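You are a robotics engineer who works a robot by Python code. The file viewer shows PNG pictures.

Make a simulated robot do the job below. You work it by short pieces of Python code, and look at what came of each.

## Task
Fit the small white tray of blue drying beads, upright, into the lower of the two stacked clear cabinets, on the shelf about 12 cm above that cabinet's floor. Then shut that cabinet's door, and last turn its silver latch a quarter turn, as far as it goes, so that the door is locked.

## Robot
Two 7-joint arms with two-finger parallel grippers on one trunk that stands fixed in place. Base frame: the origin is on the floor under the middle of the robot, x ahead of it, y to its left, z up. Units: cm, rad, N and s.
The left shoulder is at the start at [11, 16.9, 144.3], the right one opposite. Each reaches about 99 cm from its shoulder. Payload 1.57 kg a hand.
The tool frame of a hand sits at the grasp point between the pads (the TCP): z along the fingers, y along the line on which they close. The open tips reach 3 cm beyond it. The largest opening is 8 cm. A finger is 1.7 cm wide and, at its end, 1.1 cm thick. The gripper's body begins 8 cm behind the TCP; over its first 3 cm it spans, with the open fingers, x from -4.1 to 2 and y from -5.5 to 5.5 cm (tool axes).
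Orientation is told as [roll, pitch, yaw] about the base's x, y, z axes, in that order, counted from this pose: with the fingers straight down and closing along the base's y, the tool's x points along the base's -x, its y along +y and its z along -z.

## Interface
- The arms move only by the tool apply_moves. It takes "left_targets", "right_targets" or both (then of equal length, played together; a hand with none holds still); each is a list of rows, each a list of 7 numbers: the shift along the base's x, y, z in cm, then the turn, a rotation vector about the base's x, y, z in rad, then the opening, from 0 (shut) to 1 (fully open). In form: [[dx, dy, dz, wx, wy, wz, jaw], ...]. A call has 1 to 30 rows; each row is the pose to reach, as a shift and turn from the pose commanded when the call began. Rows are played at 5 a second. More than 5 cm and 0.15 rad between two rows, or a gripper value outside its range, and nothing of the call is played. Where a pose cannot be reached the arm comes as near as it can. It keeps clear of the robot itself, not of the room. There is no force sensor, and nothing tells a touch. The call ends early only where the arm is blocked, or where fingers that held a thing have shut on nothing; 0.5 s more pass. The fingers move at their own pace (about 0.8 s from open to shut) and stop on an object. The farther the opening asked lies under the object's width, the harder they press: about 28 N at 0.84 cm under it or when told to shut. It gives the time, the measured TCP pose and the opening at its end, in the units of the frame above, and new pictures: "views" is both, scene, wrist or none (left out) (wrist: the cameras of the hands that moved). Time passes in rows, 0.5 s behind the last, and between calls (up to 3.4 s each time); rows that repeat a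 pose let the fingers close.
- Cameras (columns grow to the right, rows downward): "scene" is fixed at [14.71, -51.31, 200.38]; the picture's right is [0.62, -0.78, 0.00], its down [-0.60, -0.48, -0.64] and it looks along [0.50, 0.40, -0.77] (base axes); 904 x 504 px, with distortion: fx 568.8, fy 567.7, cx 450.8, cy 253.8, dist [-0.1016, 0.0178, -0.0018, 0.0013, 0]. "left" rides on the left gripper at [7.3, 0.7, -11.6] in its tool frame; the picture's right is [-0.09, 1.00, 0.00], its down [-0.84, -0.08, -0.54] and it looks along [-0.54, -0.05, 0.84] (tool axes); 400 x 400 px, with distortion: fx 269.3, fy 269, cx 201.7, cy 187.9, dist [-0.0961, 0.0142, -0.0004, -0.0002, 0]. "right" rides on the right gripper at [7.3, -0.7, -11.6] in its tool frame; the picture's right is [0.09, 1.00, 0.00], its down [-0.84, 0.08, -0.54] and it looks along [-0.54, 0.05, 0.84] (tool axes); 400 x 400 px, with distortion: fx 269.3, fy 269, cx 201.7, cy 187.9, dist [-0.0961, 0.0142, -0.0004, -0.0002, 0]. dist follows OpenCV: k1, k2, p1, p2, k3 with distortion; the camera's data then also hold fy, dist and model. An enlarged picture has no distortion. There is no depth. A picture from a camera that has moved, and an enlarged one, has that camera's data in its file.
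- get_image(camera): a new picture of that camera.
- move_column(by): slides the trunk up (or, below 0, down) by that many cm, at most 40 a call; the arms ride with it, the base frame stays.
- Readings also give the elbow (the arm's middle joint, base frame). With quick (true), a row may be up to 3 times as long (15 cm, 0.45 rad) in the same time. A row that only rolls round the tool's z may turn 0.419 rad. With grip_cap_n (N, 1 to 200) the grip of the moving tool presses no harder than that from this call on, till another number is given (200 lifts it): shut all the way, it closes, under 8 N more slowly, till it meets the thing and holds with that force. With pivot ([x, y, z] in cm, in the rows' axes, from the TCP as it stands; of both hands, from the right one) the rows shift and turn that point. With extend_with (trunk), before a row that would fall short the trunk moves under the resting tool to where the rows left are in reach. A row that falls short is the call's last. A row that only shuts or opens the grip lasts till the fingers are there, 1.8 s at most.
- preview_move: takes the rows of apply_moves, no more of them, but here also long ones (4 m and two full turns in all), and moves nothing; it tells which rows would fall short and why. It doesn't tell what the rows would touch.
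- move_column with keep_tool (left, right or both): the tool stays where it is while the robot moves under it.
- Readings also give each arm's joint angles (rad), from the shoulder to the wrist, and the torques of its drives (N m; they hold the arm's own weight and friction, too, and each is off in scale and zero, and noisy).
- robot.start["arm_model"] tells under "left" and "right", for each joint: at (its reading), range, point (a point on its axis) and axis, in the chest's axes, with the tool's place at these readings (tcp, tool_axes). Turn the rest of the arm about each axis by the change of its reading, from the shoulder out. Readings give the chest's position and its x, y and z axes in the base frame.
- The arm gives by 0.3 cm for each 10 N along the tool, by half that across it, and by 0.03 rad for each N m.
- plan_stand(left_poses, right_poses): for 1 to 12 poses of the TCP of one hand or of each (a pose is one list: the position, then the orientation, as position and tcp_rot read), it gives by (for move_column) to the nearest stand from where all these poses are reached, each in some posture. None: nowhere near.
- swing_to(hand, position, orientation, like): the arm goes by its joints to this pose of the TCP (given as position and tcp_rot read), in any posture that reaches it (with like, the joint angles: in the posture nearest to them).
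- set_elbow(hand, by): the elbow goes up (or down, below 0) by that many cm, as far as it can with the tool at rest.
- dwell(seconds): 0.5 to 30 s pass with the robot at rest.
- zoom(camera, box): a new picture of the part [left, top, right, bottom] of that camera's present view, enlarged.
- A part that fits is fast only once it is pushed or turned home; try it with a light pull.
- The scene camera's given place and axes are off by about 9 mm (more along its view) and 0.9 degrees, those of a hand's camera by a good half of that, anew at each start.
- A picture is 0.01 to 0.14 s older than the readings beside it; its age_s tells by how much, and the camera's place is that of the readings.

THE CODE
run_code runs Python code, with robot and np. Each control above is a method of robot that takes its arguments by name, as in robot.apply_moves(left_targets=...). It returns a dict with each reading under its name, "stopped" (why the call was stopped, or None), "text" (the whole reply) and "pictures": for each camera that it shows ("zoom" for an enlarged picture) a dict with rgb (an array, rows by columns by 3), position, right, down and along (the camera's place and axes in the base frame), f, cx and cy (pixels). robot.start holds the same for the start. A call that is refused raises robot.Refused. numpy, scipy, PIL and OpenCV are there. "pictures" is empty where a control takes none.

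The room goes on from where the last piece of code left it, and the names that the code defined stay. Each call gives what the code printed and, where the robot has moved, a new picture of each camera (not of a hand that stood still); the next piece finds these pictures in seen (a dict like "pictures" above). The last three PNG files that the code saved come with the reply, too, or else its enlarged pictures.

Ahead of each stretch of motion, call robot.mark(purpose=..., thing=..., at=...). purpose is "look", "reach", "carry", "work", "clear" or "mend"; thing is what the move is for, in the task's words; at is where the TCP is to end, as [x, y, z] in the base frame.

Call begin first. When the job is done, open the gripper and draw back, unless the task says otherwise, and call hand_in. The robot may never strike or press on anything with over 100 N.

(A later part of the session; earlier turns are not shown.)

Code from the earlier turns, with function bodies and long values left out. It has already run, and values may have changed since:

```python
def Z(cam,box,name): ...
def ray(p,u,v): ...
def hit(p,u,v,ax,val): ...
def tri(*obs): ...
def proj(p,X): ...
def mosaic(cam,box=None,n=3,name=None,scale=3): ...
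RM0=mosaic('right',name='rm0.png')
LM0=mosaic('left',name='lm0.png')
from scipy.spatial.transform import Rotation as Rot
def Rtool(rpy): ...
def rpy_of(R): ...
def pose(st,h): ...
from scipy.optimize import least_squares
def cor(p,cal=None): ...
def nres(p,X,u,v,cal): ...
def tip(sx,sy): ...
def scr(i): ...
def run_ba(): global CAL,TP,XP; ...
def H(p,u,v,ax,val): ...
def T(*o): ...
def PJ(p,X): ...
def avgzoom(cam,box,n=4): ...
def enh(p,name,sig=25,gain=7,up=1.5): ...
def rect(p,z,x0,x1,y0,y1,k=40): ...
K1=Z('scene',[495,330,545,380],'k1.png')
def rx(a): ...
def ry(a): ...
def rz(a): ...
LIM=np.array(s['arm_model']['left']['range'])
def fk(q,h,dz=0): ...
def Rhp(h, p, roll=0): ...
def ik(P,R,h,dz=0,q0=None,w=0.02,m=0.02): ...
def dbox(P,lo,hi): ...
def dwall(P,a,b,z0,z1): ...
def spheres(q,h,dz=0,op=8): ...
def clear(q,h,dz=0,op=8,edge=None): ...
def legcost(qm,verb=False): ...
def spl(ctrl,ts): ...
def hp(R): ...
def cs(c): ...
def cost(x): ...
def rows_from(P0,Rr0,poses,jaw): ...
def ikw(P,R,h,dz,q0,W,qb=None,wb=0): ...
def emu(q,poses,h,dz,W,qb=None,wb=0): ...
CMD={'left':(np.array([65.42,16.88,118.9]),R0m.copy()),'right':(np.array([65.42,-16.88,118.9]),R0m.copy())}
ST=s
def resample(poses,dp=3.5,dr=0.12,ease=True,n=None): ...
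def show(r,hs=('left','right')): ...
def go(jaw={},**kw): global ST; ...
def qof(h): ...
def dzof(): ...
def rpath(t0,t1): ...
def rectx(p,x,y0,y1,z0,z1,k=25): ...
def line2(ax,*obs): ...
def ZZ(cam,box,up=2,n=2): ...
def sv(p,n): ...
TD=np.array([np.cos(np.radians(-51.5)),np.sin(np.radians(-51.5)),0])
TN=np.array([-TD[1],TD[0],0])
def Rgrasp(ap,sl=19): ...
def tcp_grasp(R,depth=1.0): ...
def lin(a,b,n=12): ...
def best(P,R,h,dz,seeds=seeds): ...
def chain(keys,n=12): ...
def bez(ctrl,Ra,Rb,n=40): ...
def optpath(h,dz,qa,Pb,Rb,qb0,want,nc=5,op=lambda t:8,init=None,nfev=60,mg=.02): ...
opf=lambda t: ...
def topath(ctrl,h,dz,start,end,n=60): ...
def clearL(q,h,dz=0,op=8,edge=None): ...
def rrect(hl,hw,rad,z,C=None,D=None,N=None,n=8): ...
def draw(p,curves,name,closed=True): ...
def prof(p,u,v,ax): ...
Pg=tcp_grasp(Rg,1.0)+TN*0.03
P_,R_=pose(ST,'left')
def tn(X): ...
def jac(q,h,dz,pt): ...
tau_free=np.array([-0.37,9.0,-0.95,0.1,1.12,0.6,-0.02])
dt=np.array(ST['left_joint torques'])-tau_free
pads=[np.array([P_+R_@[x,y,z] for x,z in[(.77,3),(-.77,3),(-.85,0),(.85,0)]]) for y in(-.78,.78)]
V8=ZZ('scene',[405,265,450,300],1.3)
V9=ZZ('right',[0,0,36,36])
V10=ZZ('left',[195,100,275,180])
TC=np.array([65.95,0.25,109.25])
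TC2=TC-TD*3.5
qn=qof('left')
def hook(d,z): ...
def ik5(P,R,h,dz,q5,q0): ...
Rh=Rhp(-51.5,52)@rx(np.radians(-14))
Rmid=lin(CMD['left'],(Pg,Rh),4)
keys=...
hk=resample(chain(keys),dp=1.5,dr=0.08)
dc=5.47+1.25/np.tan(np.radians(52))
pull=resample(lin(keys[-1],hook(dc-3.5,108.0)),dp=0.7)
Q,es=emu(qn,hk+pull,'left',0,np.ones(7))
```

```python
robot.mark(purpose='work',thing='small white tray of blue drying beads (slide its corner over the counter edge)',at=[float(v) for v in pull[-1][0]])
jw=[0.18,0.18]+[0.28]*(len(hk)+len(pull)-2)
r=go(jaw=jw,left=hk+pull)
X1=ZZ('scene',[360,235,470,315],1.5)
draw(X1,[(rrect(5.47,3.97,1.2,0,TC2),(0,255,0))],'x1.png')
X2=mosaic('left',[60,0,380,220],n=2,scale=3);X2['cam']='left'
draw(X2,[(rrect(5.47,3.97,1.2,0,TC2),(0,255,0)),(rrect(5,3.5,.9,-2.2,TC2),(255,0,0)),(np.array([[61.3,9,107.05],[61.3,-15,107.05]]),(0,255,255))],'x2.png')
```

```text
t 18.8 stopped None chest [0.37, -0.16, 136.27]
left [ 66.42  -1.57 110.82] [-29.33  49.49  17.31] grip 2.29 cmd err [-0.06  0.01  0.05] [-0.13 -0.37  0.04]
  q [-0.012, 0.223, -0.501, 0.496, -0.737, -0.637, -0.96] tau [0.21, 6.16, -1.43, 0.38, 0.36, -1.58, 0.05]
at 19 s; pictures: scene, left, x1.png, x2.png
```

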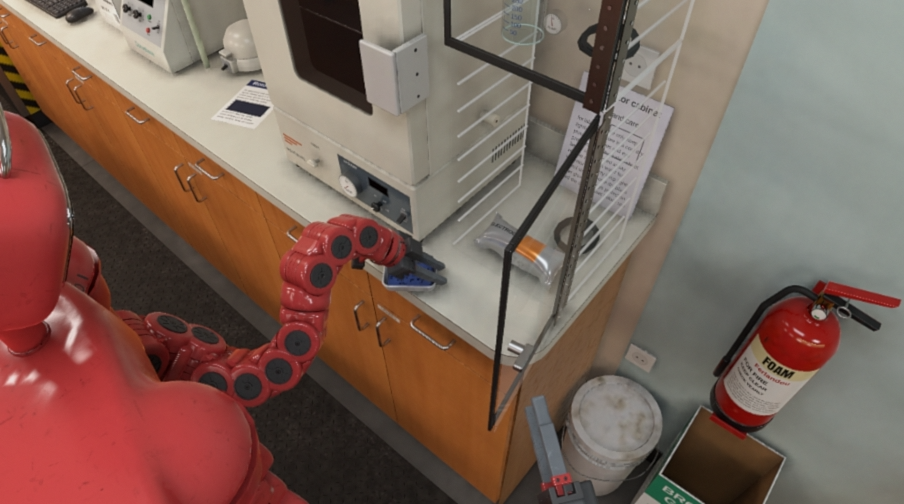

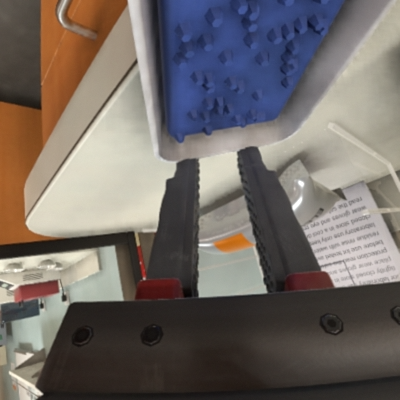

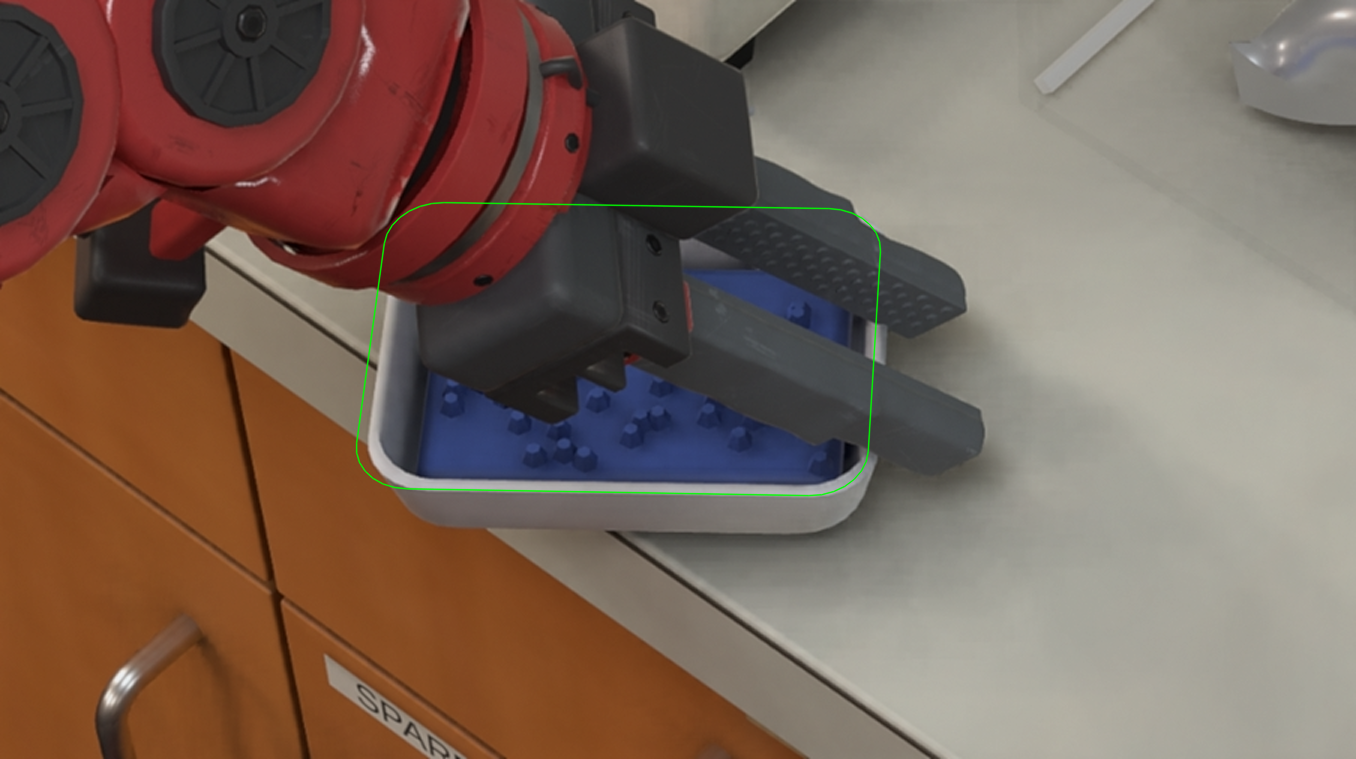

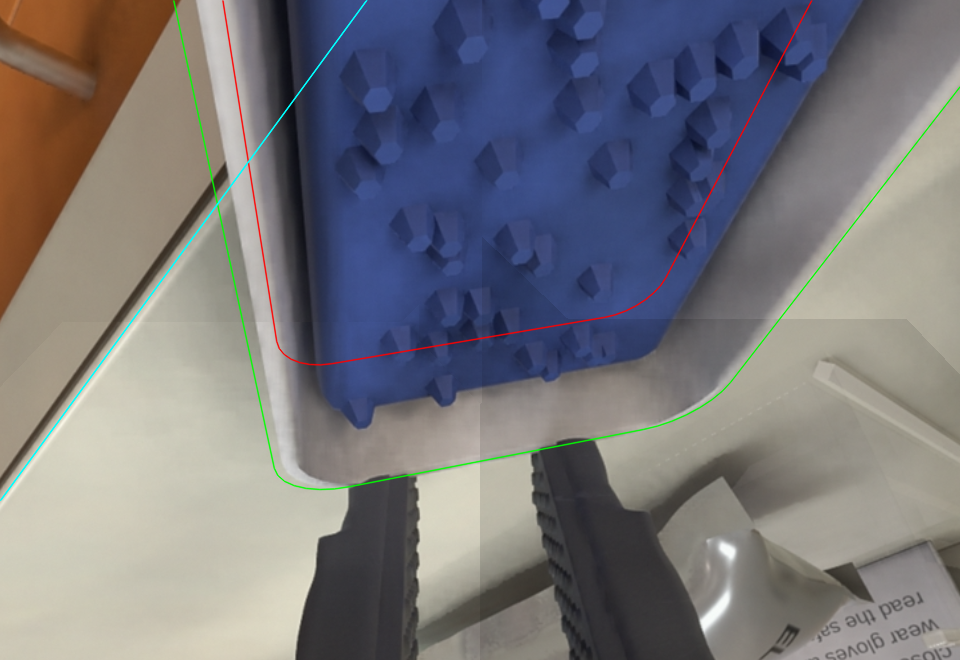

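```python
TC2=TC2+TD*0.15+TN*0.03
_clearL=clearL
def clearL(q,h,dz=0,op=8,edge=None):
    c=_clearL(q,h,dz,op,edge);C,r=spheres(q,h,dz,op);C=C+[.15,0,.15]
    L=np.stack([(C-TC2)@TD,(C-TC2)@TN,C[:,2]],1);c['tray']=(dbox(L,[-5.5,-4,107],[5.5,4,109.25])-r).min()
    c['counter']=(dbox(C,[61.2,-30,0],[120,200,107.05])-r).min();return c
Rq=Rhp(-51.5,0,90);tipc=TC2-TD*2.7-TN*2.35;Pq=tipc-Rq[:,2]*3;Pq[2]=108.15;print(Pq,'nearest tip corner',Pq+Rq@[.8,0,3])
Pq0=Pq-Rq[:,2]*4.6+[-.5,0,0]
rel=(CMD['left'][0]+TD*0.6+[0,0,3.4],CMD['left'][1])
qrel,e=ikw(*rel,'left',0,qof('left'),np.ones(7));print(qrel,e,cs(clearL(qrel,'left',0,2.3)))
want={'oven':4,'handle':4.5,'cab':4,'tray':1.6,'counter':2.5,'trunk':3,'door':5}
op2=lambda t:2.3+2.7*t
C3,c=optpath('left',0,qrel,Pq0,Rq,np.array([0.65,-0.01,-0.2,0.52,1.2,-0.58,-2.71]),want,op=op2,mg=.03);print(c)
mv=resample(lin(CMD['left'],rel)+topath(C3,'left',0,rel,(Pq0,Rq))[1:],dp=2.0,dr=0.11)
Q,es=emu(qof('left'),mv,'left',0,np.ones(7))
for i,(q,e,(p,R)) in enumerate(zip(Q,es,mv)):print(q,round(e,2),p.round(1),hp(R).round(0),cs(clearL(q,'left',0,op2(i/len(mv)))))
Rpl=Rhp(-10,0,90);Ppl=np.array([74.1,-14,120.6])
car=resample(bez([Pq,Pq+[0,0,9],[62,-8,124],Ppl+[0,0,1.5]],Rq,Rpl),dp=5,dr=.15,ease=False)
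allp=mv+[(Pq,Rq)]+car+[(Ppl,Rpl),(Ppl+[8,1,0],Rpl)];print(len(mv),len(allp))
if len(allp)>30: allp=mv[-1::-2][::-1]+allp[len(mv):]
print(robot.preview_move(left_targets=rows_from(*CMD['left'],allp,.5))['text'])
```

```text
[ 58.5    5.89 108.15] nearest tip corner [ 60.99   4.04 108.15]
[-0.    0.26 -0.5   0.48 -0.75 -0.66 -0.91] 9.409767756822279e-06 door 20.8 counter 4.1 tray 2.5 oven 4.1 handle 14.6 cab 6.0 shelf 7.0 trunk 12.9
9.87407813242654
[-0.01  0.24 -0.5   0.49 -0.74 -0.65 -0.94] 0.0 [ 66.6  -1.7 111.7] [-29.  50.  17.] door 21.2 counter 1.7 tray 0.5 oven 4.2 handle 16.4 cab 6.1 shelf 7.3 trunk 12.0
[-0.    0.26 -0.5   0.48 -0.75 -0.66 -0.91] 0.0 [ 66.8  -2.  113.7] [-29.  50.  17.] door 20.9 counter 3.7 tray 2.0 oven 4.1 handle 14.9 cab 6.0 shelf 7.0 trunk 12.7
[ 0.02  0.25 -0.52  0.49 -0.7  -0.65 -0.99] 0.0 [ 66.9  -2.5 113.9] [-33.  47.  18.] door 20.3 counter 3.9 tray 2.5 oven 4.1 handle 15.3 cab 6.1 shelf 6.8 trunk 12.4
[ 0.04  0.23 -0.53  0.5  -0.63 -0.64 -1.1 ] 0.0 [ 67.   -2.9 113.6] [-36.  43.  20.] door 19.9 counter 3.6 tray 2.5 oven 4.1 handle 16.1 cab 6.2 shelf 6.6 trunk 11.9
[ 0.07  0.21 -0.54  0.5  -0.55 -0.63 -1.21] 0.0 [ 67.1  -3.1 113.4] [-39.  40.  23.] door 19.6 counter 3.4 tray 2.5 oven 4.1 handle 16.8 cab 6.3 shelf 6.3 trunk 11.6
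[ 0.1   0.2  -0.54  0.5  -0.47 -0.62 -1.32] 0.0 [ 67.2  -3.2 113.3] [-41.  37.  27.] door 19.5 counter 3.2 tray 2.5 oven 4.0 handle 17.6 cab 6.4 shelf 6.2 trunk 11.4
[ 0.14  0.18 -0.55  0.51 -0.38 -0.61 -1.44] 0.0 [ 67.1  -3.1 113.2] [-44.  34.  30.] door 19.6 counter 3.1 tray 2.3 oven 4.0 handle 18.4 cab 6.4 shelf 6.1 trunk 11.3
[ 0.2   0.17 -0.56  0.51 -0.29 -0.61 -1.56] 0.0 [ 67.   -2.7 113.3] [-46.  30.  33.] door 20.0 counter 3.1 tray 2.0 oven 4.0 handle 19.2 cab 6.4 shelf 6.3 trunk 11.2
[ 0.26  0.15 -0.57  0.51 -0.18 -0.62 -1.67] 0.0 [ 66.6  -2.  113.6] [-49.  26.  36.] door 20.8 counter 3.4 tray 1.7 oven 4.2 handle 20.1 cab 6.3 shelf 6.6 trunk 11.1
[ 0.34  0.13 -0.59  0.51 -0.08 -0.63 -1.78] 0.0 [ 66.   -0.6 114.4] [-51.  21.  38.] door 22.2 counter 3.3 tray 2.0 oven 4.2 handle 20.4 cab 6.3 shelf 7.3 trunk 11.0
[ 0.41  0.11 -0.61  0.51 -0.01 -0.65 -1.86] 0.0 [ 65.1   1.  115.2] [-53.  16.  39.] door 23.8 counter 3.2 tray 2.9 oven 4.5 handle 20.4 cab 6.6 shelf 8.2 trunk 10.9
[ 0.47  0.1  -0.63  0.52  0.05 -0.66 -1.91] 0.0 [ 64.2   2.6 116. ] [-53.  13.  40.] door 25.4 counter 3.2 tray 3.7 oven 4.2 handle 20.5 cab 7.3 shelf 9.1 trunk 10.9
[ 0.51  0.09 -0.6   0.53  0.18 -0.68 -1.92] 0.0 [ 63.2   4.3 116.5] [-54.  10.  42.] door 27.2 counter 3.3 tray 4.2 oven 4.0 handle 20.8 cab 8.4 shelf 10.2 trunk 10.9
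[ 0.54  0.09 -0.51  0.53  0.44 -0.68 -1.84] 0.0 [ 62.2   5.9 116.7] [-54.   8.  44.] door 29.0 counter 3.5 tray 4.4 oven 4.2 handle 21.4 cab 9.8 shelf 11.6 trunk 10.6
[ 0.58  0.08 -0.45  0.54  0.61 -0.68 -1.84] 0.0 [ 61.1   7.5 116.5] [-54.   7.  47.] door 30.8 counter 3.6 tray 4.0 oven 4.0 handle 22.4 cab 11.5 shelf 13.2 trunk 9.8
[ 0.62  0.07 -0.41  0.54  0.73 -0.68 -1.89] 0.0 [ 60.    9.  115.6] [-54.   7.  52.] door 32.4 counter 3.7 tray 3.0 oven 4.3 handle 23.8 cab 13.1 shelf 14.8 trunk 8.9
[ 0.65  0.06 -0.37  0.54  0.82 -0.68 -1.98] 0.0 [ 59.   10.1 114.3] [-54.   7.  58.] door 33.8 counter 3.7 tray 1.8 oven 5.1 handle 25.5 cab 14.5 shelf 16.2 trunk 7.9
[ 0.68  0.05 -0.34  0.54  0.87 -0.68 -2.1 ] 0.0 [ 58.1  10.8 112.8] [-53.   8.  64.] door 34.9 counter 3.1 tray 1.5 oven 6.2 handle 27.3 cab 15.7 shelf 17.4 trunk 6.8
[ 0.69  0.04 -0.32  0.54  0.93 -0.68 -2.23] 0.0 [ 57.3  11.1 111.4] [-53.   8.  70.] door 35.5 counter 2.7 tray 2.1 oven 7.2 handle 29.1 cab 16.7 shelf 18.4 trunk 5.6
[ 0.7   0.02 -0.3   0.54  0.98 -0.66 -2.37] 0.0 [ 56.5  11.  110.1] [-53.   7.  76.] door 35.6 counter 2.9 tray 2.4 oven 8.1 handle 30.8 cab 17.4 shelf 19.1 trunk 4.3
[ 0.7   0.01 -0.28  0.53  1.03 -0.65 -2.51] 0.0 [ 55.9  10.6 109.1] [-53.   5.  82.] door 35.2 counter 3.2 tray 2.5 oven 9.0 handle 32.3 cab 18.1 shelf 19.8 trunk 2.7
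[ 0.69 -0.01 -0.27  0.53  1.08 -0.63 -2.66] 0.0 [ 55.4   9.9 108.4] [-52.   2.  88.] door 34.6 counter 3.4 tray 2.4 oven 9.9 handle 33.1 cab 18.6 shelf 20.4 trunk 1.1
[ 0.69 -0.02 -0.27  0.53  1.11 -0.62 -2.74] 0.0 [ 55.1   9.5 108.2] [-51.  -0.  90.] door 34.3 counter 3.4 tray 2.3 oven 10.3 handle 33.3 cab 18.9 shelf 20.6 trunk 0.3
23 33
every row is in reach
at 19 s; pictures: scene
```

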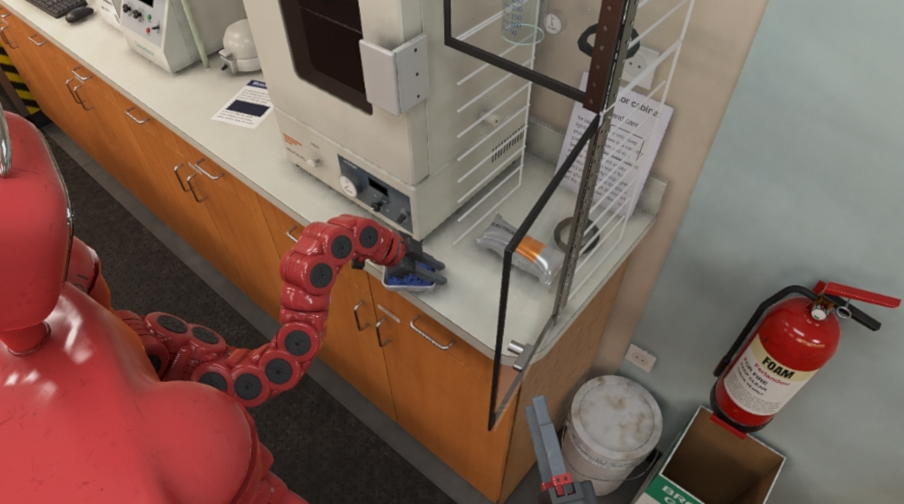

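```python
want.update(tray=2.8,counter=3.2)
rel=(CMD['left'][0]+TD*0.7+[0,0,3.8],CMD['left'][1]);qrel,e=ikw(*rel,'left',0,qof('left'),np.ones(7))
op2=lambda t:2.3+2.2*t
C3,c=optpath('left',0,qrel,Pq0,Rq,None,want,op=op2,mg=.03,init=C3[1:]);print(c)
mv=resample(lin(CMD['left'],rel)+topath(C3,'left',0,rel,(Pq0,Rq))[1:],dp=2.4,dr=0.12)
Q,es=emu(qof('left'),mv,'left',0,np.ones(7))
cc=[clearL(q,'left',0,op2(i/len(mv))) for i,q in enumerate(Q)]
print(len(mv),es.max(),np.array([c['tray'] for c in cc]),cs({k:min(c[k] for c in cc[1:]) for k in cc[0]}))
jw=np.linspace(0.28,0.56,len(mv))
pv=robot.preview_move(left_targets=rows_from(*CMD['left'],mv+[(Pq,Rq)],.5))['text'];print(pv)
if pv.startswith('every') and min(c['tray'] for c in cc[1:])>2 and min(c['oven'] for c in cc)>3:
    robot.mark(purpose='reach',thing='small white tray of blue drying beads (overhanging corner)',at=[float(v) for v in Pq])
    r=go(jaw=jw,left=mv)
    X1=ZZ('scene',[320,225,460,325],1.5)
    draw(X1,[(rrect(5.47,3.97,1.2,0,TC2),(0,255,0))],'x1.png')
    X2=mosaic('left',[80,0,380,260],n=2,scale=3.5);X2['cam']='left'
    draw(X2,[(rrect(5.47,3.97,1.2,0,TC2),(0,255,0)),(rrect(5,3.5,.9,-2.2,TC2),(255,0,0)),(np.array([[61.3,15,107.05],[61.3,-15,107.05]]),(0,255,255))],'x2.png')
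```

```text
4.575282690819124
18 0.00020417689621926702 [0.57 2.42 2.91 2.85 2.76 2.77 2.77 2.77 2.91 3.09 3.13 2.89 2.74 2.77 2.96 3.02 2.45 2.13] door 20.8 counter 3.4 tray 2.1 oven 3.9 handle 14.6 cab 5.1 shelf 6.5 trunk 0.7
every row is in reach
t 23.4 stopped None chest [0.25, -0.14, 136.28]
left [ 54.96   9.51 108.18] [-51.46   0.1   89.77] grip 4.46 cmd err [-0.18  0.02  0.03] [-0.06  0.24  0.04]
  q [0.611, -0.009, -0.115, 0.518, 1.339, -0.543, -2.672] tau [-0.42, 6.1, -1.7, 4.33, 1.47, 0.51, 0.02]
at 23 s; pictures: scene, left, x1.png, x2.png
```

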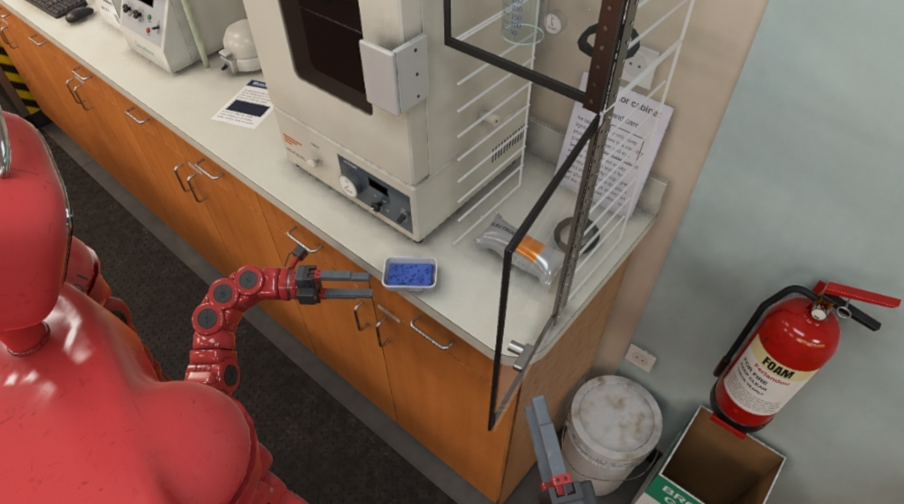

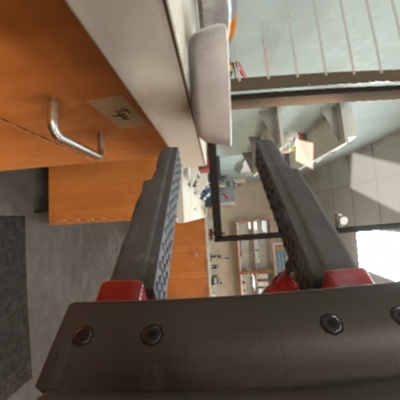

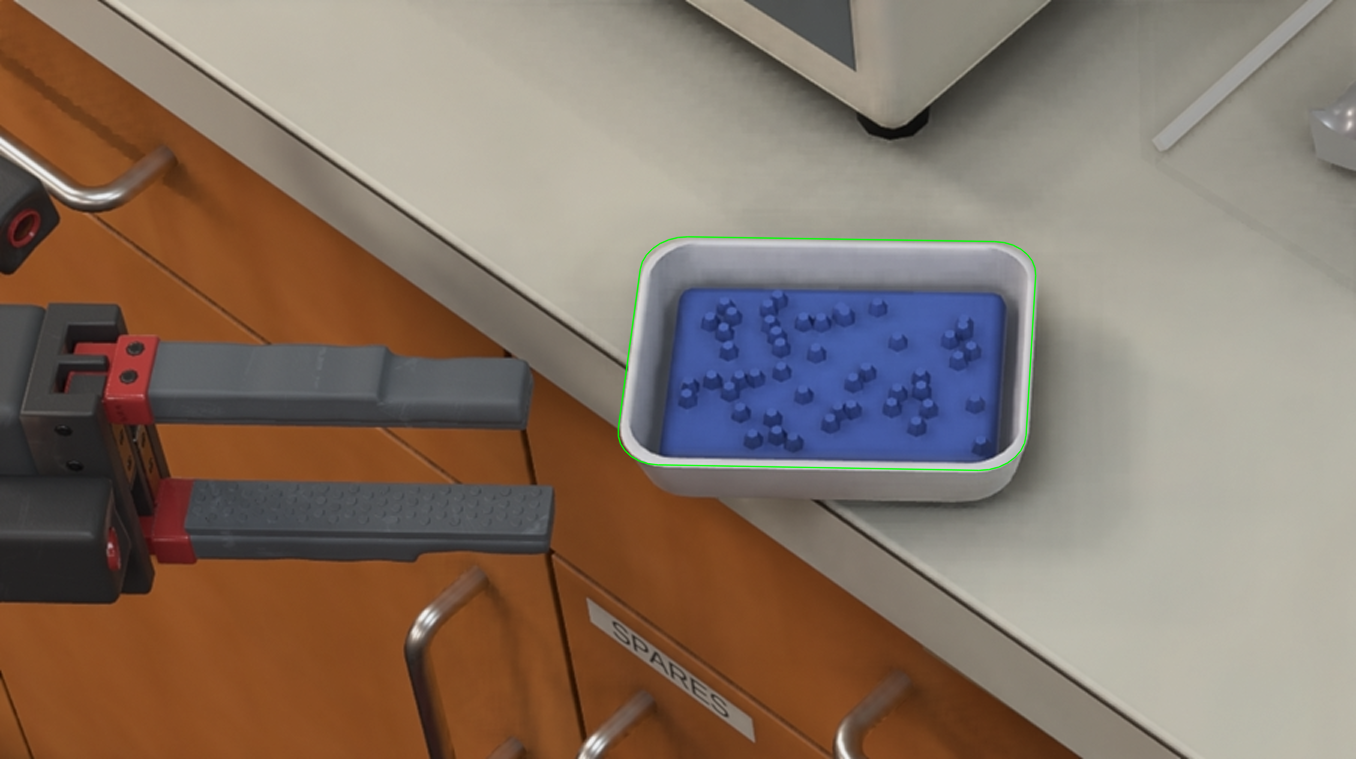

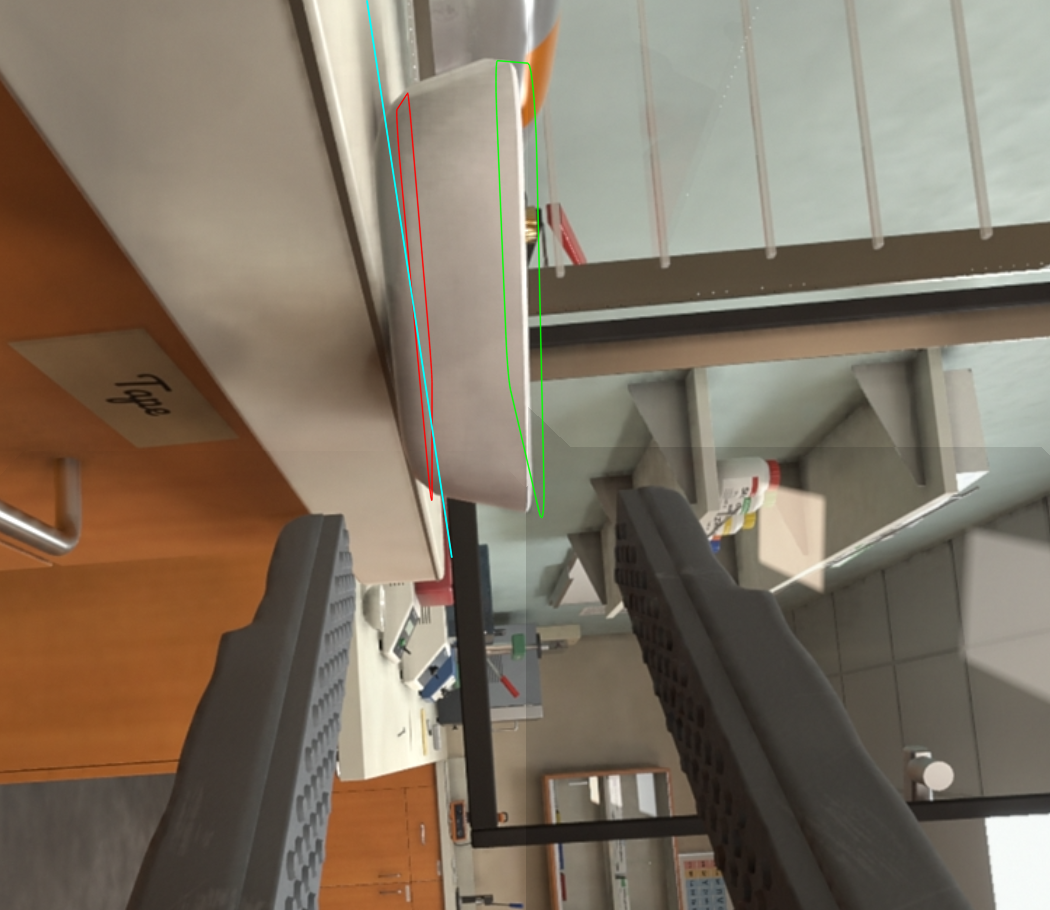

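```python
P_,R_=pose(ST,'left')
print('tips model',PJ(X2,[P_+R_@[.77,-2.3,3],P_+R_@[.77,2.3,3]]))
print('dark line',line2(1,(X2,298,0),(X2,380,330),(X1,200,67),(X1,1100,700)),line2(1,(X2,298,0),(X2,380,330),(RM0,500,178),(LM0,140,232)))
print('face bottom',line2(1,(X2,0,75),(X2,310,512),(X1,100,62),(X1,1000,700)))
def hitplane(p,u,v,X0,n):
    o,d=ray(cor(p),u,v);return o+d*((X0-o)@n)/(d@n)
print('rim',hitplane(X2,527,300,TC2-TD*5.47,TD),'bottom',hitplane(X2,388,300,TC2-TD*5,TD))
print('right rails',[H(X2,u,v,1,-24.6) for u,v in[(560,274),(665,264),(771,256),(878,246)]])
print('latch',T((X2,937,774),(K1,352,150)))
```

```text
tips model [[354.86 510.02]
 [630.1  486.83]]
dark line (array([ 61.41, 106.32]), array([ 0.02, -0.02, -0.  ,  0.  ])) (array([ 61.49, 106.31]), array([ 0.02, -0.02,  0.01, -0.01]))
face bottom (array([ 61.45, 102.66]), array([-0.  ,  0.  ,  0.04, -0.04]))
rim [ 60.9    7.5  109.04] bottom [ 61.28   7.2  106.63]
right rails [array([ 78.  , -24.6 , 113.63]), array([ 78.02, -24.6 , 119.11]), array([ 77.93, -24.6 , 124.57]), array([ 77.94, -24.6 , 130.03])]
latch (array([ 50.5 , -30.5 , 132.52]), [0.04, 0.04])
at 23 s; pictures: none, as the robot has not moved
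```

```python
Pq=Pq+TD*0.15;Pq[2]=108.0
pp=resample(lin(CMD['left'],(Pq,Rq)),dp=1.3)
r=go(jaw=list(np.linspace(0.54,0.46,len(pp)))+[0],left=pp+[pp[-1]],grip_cap_n=20)
X1=ZZ('scene',[340,235,460,315],1.2)
draw(X1,[(rrect(5.47,3.97,1.2,0,TC2),(0,255,0))],'x1.png')
X3=mosaic('left',[130,0,330,230],n=2,scale=4,name='x3.png');X3['cam']='left'
PGR=pose(ST,'left')
```

```text
t 26.0 stopped None chest [0.24, -0.15, 136.28]
left [ 58.57   5.84 107.97] [-51.58   0.05  90.  ] grip 2.44 cmd err [-0.02  0.07 -0.03] [ 0.04  0.03 -0.08]
  q [0.452, 0.016, -0.12, 0.496, 1.255, -0.49, -2.691] tau [-0.11, 5.22, -1.32, 2.32, 1.06, 0.0, 0.0]
at 26 s; pictures: scene, left, x1.png, x3.png
```

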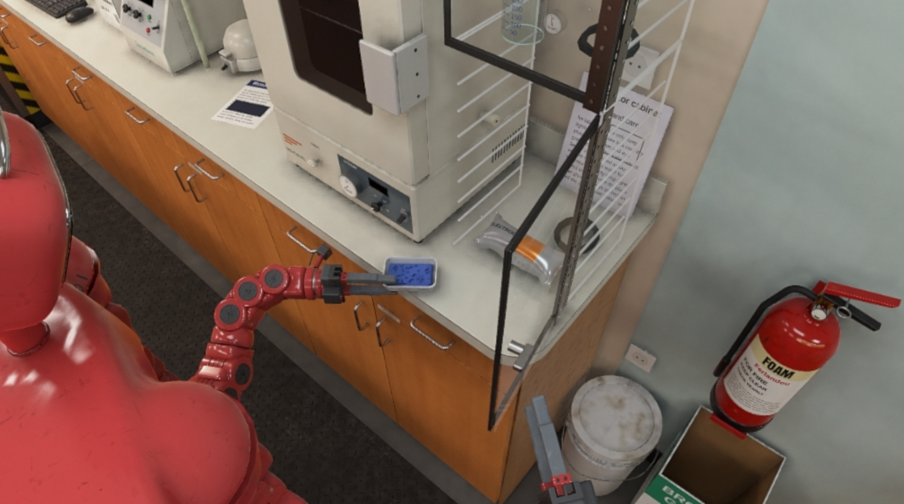

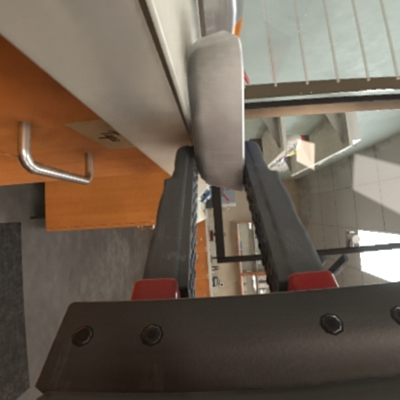

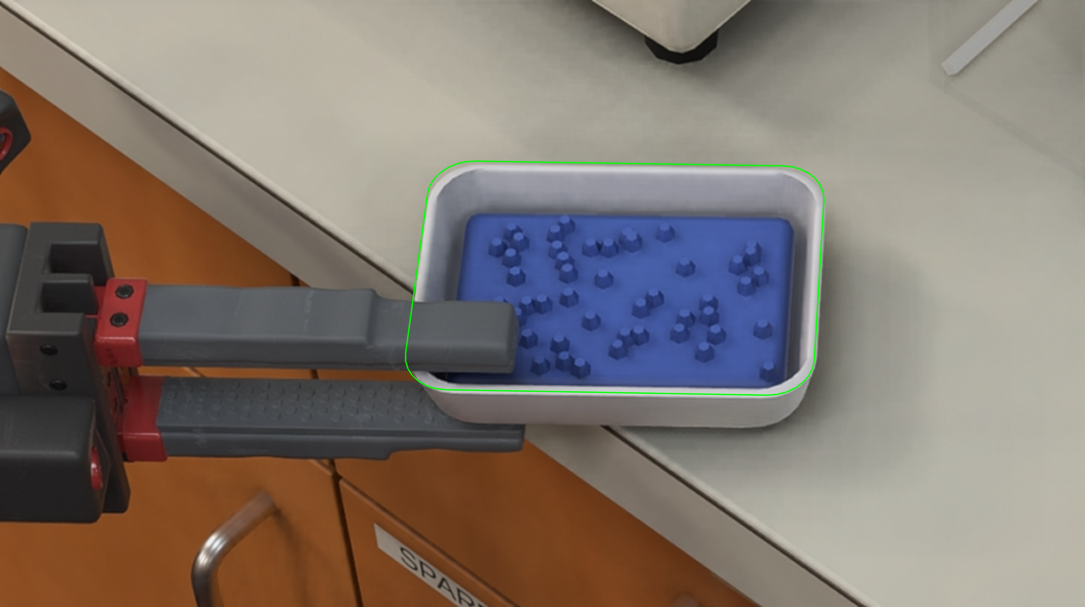

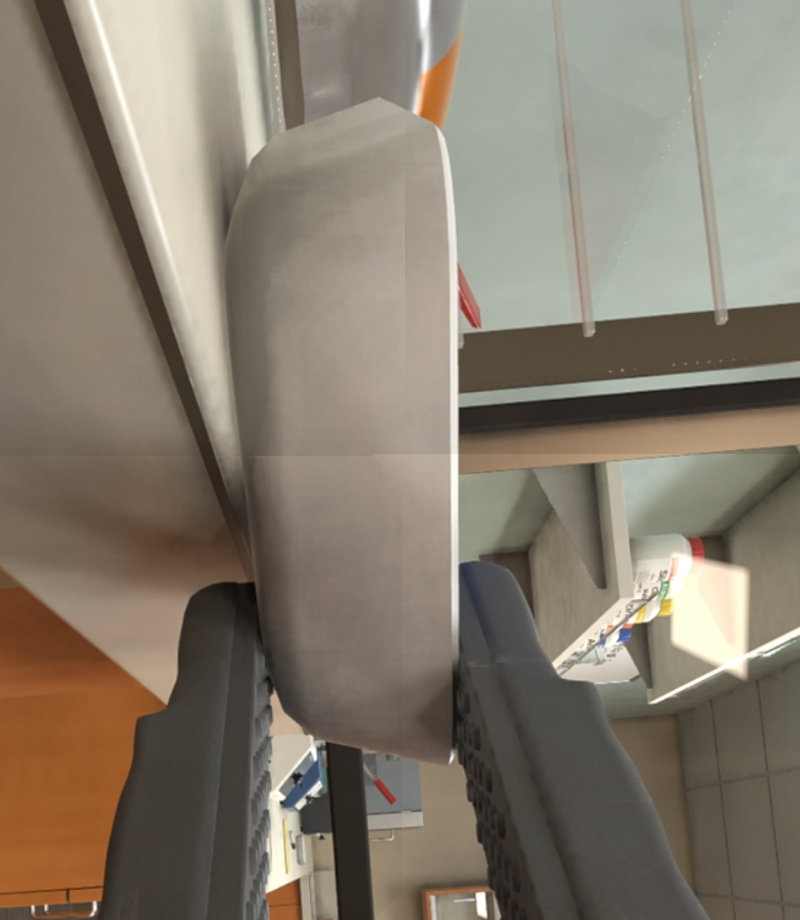

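```python
TOFF=PGR[1].T@(TC2-PGR[0]);TDt=PGR[1].T@TD;TNt=PGR[1].T@TN
def trayat(p,R): return p+R@TOFF,R@TDt,R@TNt
Rpl=Rhp(-8,0,90);Ppl=np.array([73.9,-13.5,120.65])
bz=bez([Pq,Pq+[-.3,0,9],[59,-3,125],[65,-12,124],Ppl+[0,0,1.5]],Rq,Rpl,60)
bz=[(p,Rhp(-51.5+43.5*t**2.0,0,90)) for (p,_),t in zip(bz,np.linspace(0,1,60))]
car=resample(bz,dp=1.9,dr=0.08)
Q,es=emu(qof('left'),car,'left',0,np.ones(7));mins=[]
for q,e,(p,R) in zip(Q,es,car):
    C,D,N=trayat(p,R);pts_=np.vstack([rrect(5.5,4,1.2,0,C,D,N),rrect(5.5,4,1.2,-2.5,C,D,N)])
    cc=[dbox(pts_,[70.6,6.3,106],[120,60,175]).min(),dbox(pts_,[68,9,109],[72,30,116]).min(),dwall(pts_,[76.3,1.8],[101,1.8],106,200).min(),dbox(pts_,[77.6,-25,106],[101,2,119.5]).min()];mins.append(cc)
    print(q,round(e,2),p.round(1),hp(R)[0].round(0),np.array(cc),round(clearL(q,'left',0,2.4)['door'],1),round(clearL(q,'left',0,2.4)['oven'],1))
pv=robot.preview_move(left_targets=rows_from(*CMD['left'],car+[(Ppl,Rpl),(Ppl+[-4,2,0],Rpl),(Ppl+[5,2,0],Rpl)],0))['text'];print(len(car),pv)
mins=np.min(mins,0);print(mins)
if pv.startswith('every') and mins[:3].min()>2.5 and mins[3]>1.2:
    robot.mark(purpose='carry',thing='small white tray of blue drying beads',at=[float(v) for v in Ppl])
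    r=go(jaw=0,left=car)
    C,D,N=trayat(*pose(ST,'left'));shelf=np.array([[77.6,1.7,119.45],[77.6,-24.7,119.45],[100.5,-24.7,119.45],[100.5,1.7,119.45]])
    Y1=ZZ('scene',[440,170,580,280],1.4);draw(Y1,[(rrect(5.47,3.97,1.2,0,C,D,N),(0,255,0)),(shelf,(0,255,255))],'y1.png')
    Y2=mosaic('left',[130,0,330,230],n=2,scale=4,name='y2.png');Y2['cam']='left'
```

```text
[ 0.44  0.02 -0.12  0.51  1.24 -0.49 -2.64] 0.0 [ 58.6   5.7 108.9] -51.0 [4.46 3.68 6.37 7.64] 30.0 8.2
[ 0.43  0.02 -0.13  0.52  1.21 -0.5  -2.57] 0.0 [ 58.5   5.5 110.7] -51.0 [4.67 3.75 6.4  7.64] 29.8 8.3
[ 0.4   0.03 -0.13  0.54  1.17 -0.5  -2.5 ] 0.0 [ 58.6   5.  112.5] -51.0 [5.07 3.84 6.38 7.58] 29.3 8.4
[ 0.36  0.03 -0.14  0.55  1.13 -0.49 -2.44] 0.0 [ 58.7   4.3 114.1] -50.0 [5.62 4.01 6.36 7.43] 28.6 8.4
[ 0.31  0.03 -0.14  0.57  1.07 -0.49 -2.37] 0.0 [ 58.8   3.3 115.7] -49.0 [6.12 4.32 6.35 7.19] 27.7 8.5
[ 0.25  0.04 -0.14  0.58  1.01 -0.48 -2.3 ] 0.0 [ 59.1   2.3 117.2] -48.0 [5.97 4.8  6.38 6.85] 26.6 8.7
[ 0.18  0.05 -0.13  0.59  0.93 -0.47 -2.23] 0.0 [ 59.5   1.1 118.5] -47.0 [5.94 5.59 6.48 6.4 ] 25.4 8.9
[ 0.11  0.05 -0.12  0.6   0.84 -0.46 -2.15] 0.0 [ 59.9  -0.3 119.6] -45.0 [6.08 6.7  6.68 5.83] 24.0 9.2
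[ 0.03  0.06 -0.11  0.61  0.74 -0.44 -2.09] 0.0 [ 60.5  -1.7 120.6] -43.0 [6.42 7.95 6.99 5.14] 22.6 9.5
[-0.05  0.07 -0.1   0.61  0.63 -0.43 -2.02] 0.0 [ 61.2  -3.1 121.5] -41.0 [6.95 9.26 7.42 4.39] 21.1 9.7
[-0.14  0.08 -0.1   0.61  0.5  -0.42 -1.96] 0.0 [ 62.   -4.6 122.2] -38.0 [ 7.63 10.56  7.97  3.69] 19.5 9.8
[-0.22  0.09 -0.09  0.6   0.37 -0.4  -1.9 ] 0.0 [ 63.   -6.1 122.7] -36.0 [ 8.43 11.82  8.6   3.06] 18.0 9.9
[-0.29  0.11 -0.09  0.59  0.23 -0.39 -1.84] 0.0 [ 64.1  -7.5 123. ] -33.0 [ 9.31 13.03  8.99  2.59] 16.5 10.0
[-0.36  0.12 -0.1   0.57  0.09 -0.37 -1.79] 0.0 [ 65.3  -8.8 123.2] -29.0 [10.22 14.12  8.86  2.48] 15.0 9.7
[-0.42  0.14 -0.11  0.55 -0.06 -0.35 -1.74] 0.0 [ 66.7 -10.1 123.2] -26.0 [11.12 15.06  8.82  2.52] 13.7 9.5
[-0.46  0.15 -0.13  0.52 -0.22 -0.32 -1.68] 0.0 [ 68.1 -11.1 123.1] -22.0 [12.   15.84  8.86  2.43] 12.5 9.5
[-0.48  0.17 -0.15  0.49 -0.39 -0.3  -1.59] 0.0 [ 69.7 -12.1 122.9] -18.0 [12.72 16.46  8.94  2.23] 11.4 9.6
[-0.49  0.19 -0.17  0.46 -0.57 -0.27 -1.46] 0.0 [ 71.3 -12.8 122.7] -14.0 [13.26 16.96  9.05  1.95] 10.5 9.8
[-0.5   0.22 -0.16  0.42 -0.75 -0.26 -1.27] 0.0 [ 73.  -13.3 122.3] -10.0 [13.6  17.37  9.16  1.62] 10.0 10.0
[-0.52  0.23 -0.14  0.4  -0.83 -0.26 -1.17] 0.0 [ 73.9 -13.5 122.2] -8.0 [13.71 17.55  9.22  1.44] 9.9 10.1
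20 every row is in reach
[4.46 3.68 6.35 1.44]
t 30.6 stopped None chest [0.21, -0.16, 136.39]
left [ 73.77 -13.53 122.17] [-8.26  0.1  89.71] grip 2.44 cmd err [-0.13 -0.03  0.02] [-0.27  0.14 -0.26]
  q [-0.511, 0.225, -0.15, 0.401, -0.824, -0.258, -1.18] tau [0.26, 14.56, -0.71, 7.97, -0.42, 2.96, -0.06]
at 31 s; pictures: scene, left, y1.png, y2.png
```

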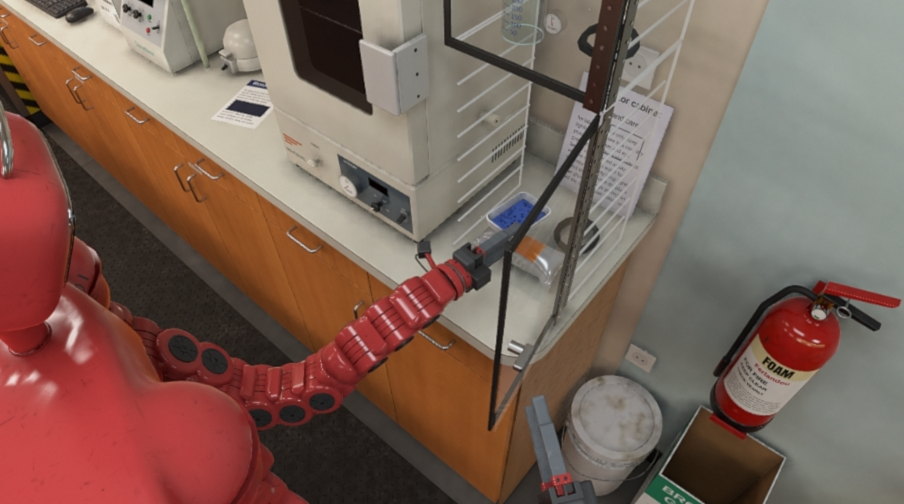

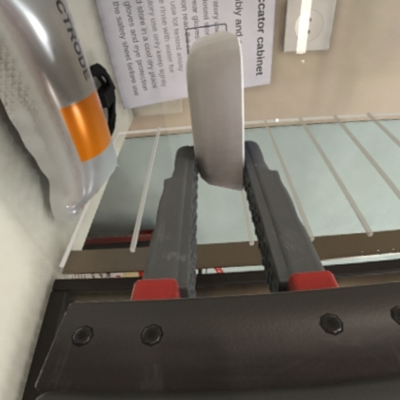

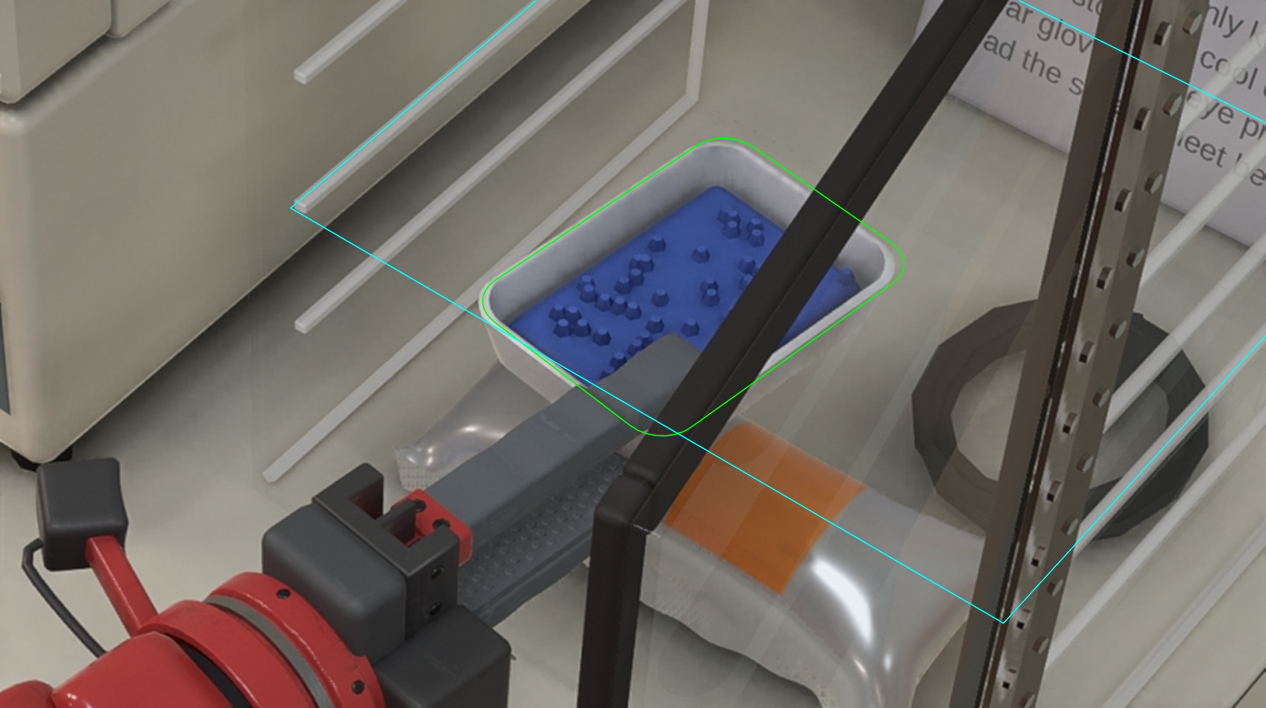

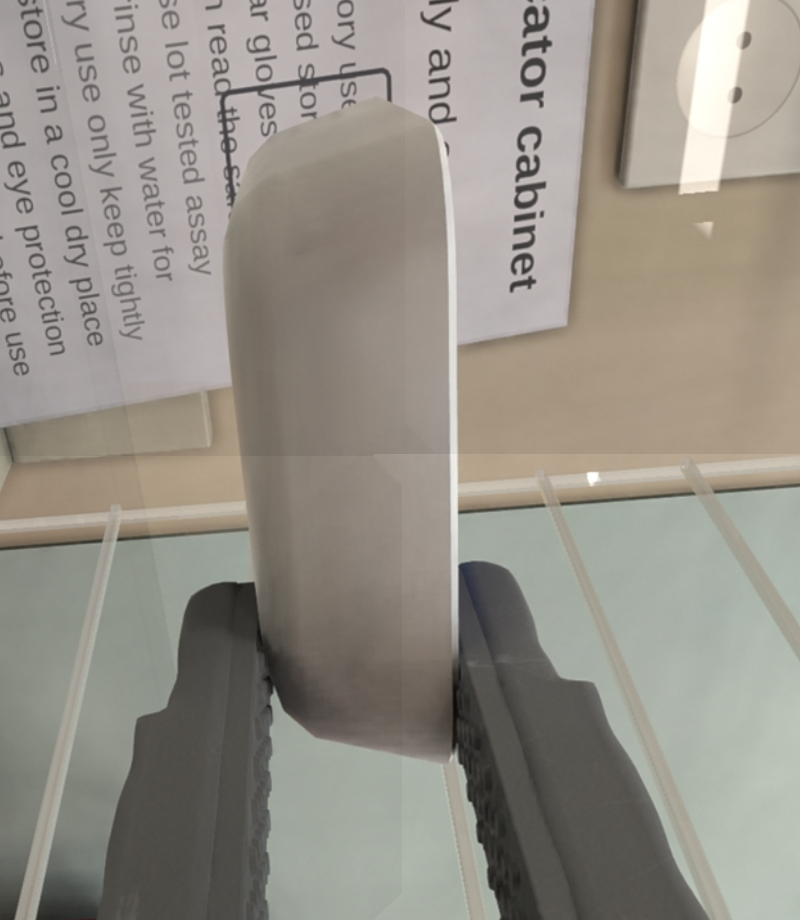

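```python
Y3=enh(avgzoom('left',[110,60,230,180],10),'y3.png',gain=8,sig=30,up=2.5)
print(PJ(Y3,[[77.6,-9,119.45],[77.6,-12,119.45],[77.6,-9,118.95],[77.6,-12,118.95]]))
```

```text
[[435.94  88.51]
 [512.6  521.75]
 [358.13  95.8 ]
 [444.37 527.43]]
at 31 s; pictures: y3.png
```

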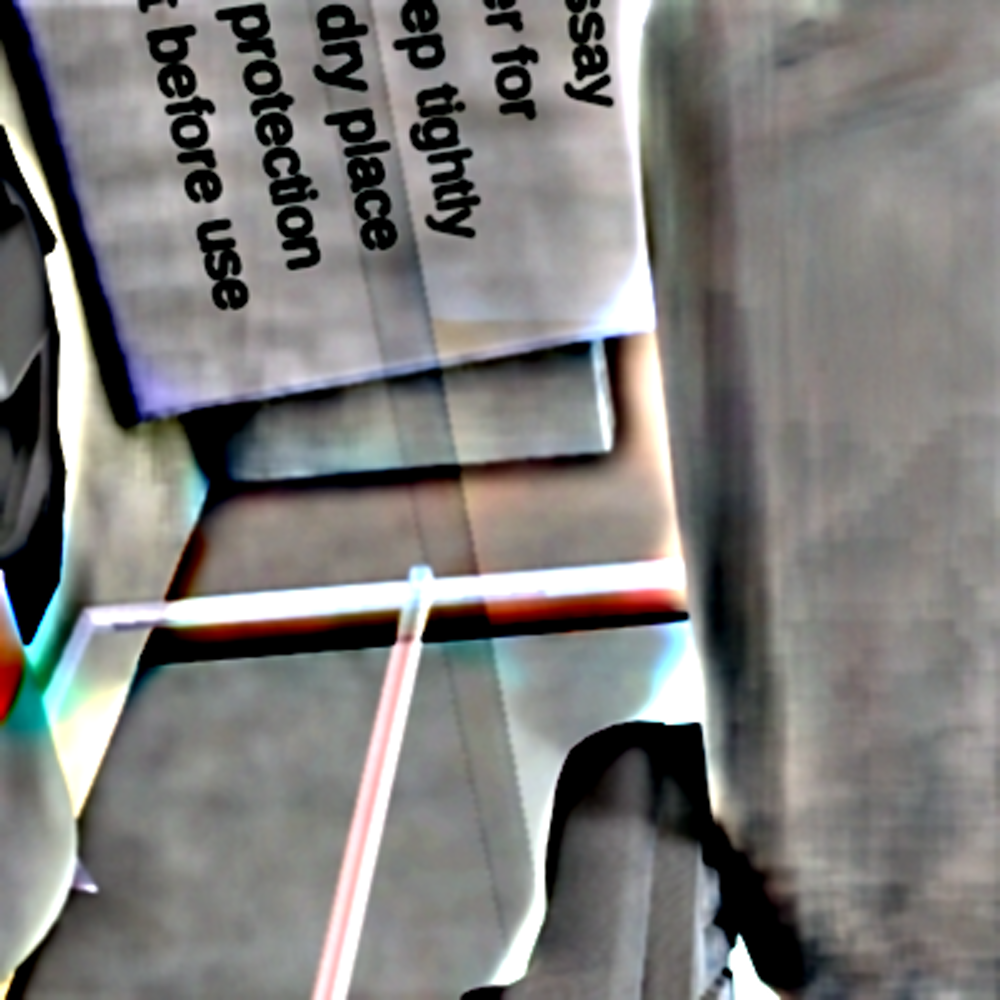

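```python
Ppl=np.array([74.1,-13.5,120.5])
pp=resample(lin(CMD['left'],(Ppl,Rpl)),dp=0.6)
r=go(jaw=[0]*len(pp)+[0,0.47],left=pp+[pp[-1]]*2)
C,D,N=trayat(*pose(ST,'left'));print(C,D)
Y1=ZZ('scene',[440,170,580,280],1.4);draw(Y1,[(rrect(5.47,3.97,1.2,0,C,D,N),(0,255,0)),(shelf,(0,255,255))],'y1.png')
Y2=mosaic('left',[130,0,330,230],n=2,scale=4,name='y2.png');Y2['cam']='left'
```

```text
t 32.7 stopped None chest [0.19, -0.17, 136.39]
left [ 73.98 -13.47 120.49] [-7.86  0.05 89.94] grip 3.76 cmd err [-0.12  0.03 -0.01] [-0.05  0.05  0.14]
  q [-0.513, 0.218, -0.14, 0.391, -0.86, -0.244, -1.117] tau [0.03, 11.56, -0.58, 4.42, -0.38, 1.15, -0.03]
[ 79.86 -11.93 121.77] [ 0.99 -0.14 -0.  ]
at 33 s; pictures: scene, left, y1.png, y2.png
```

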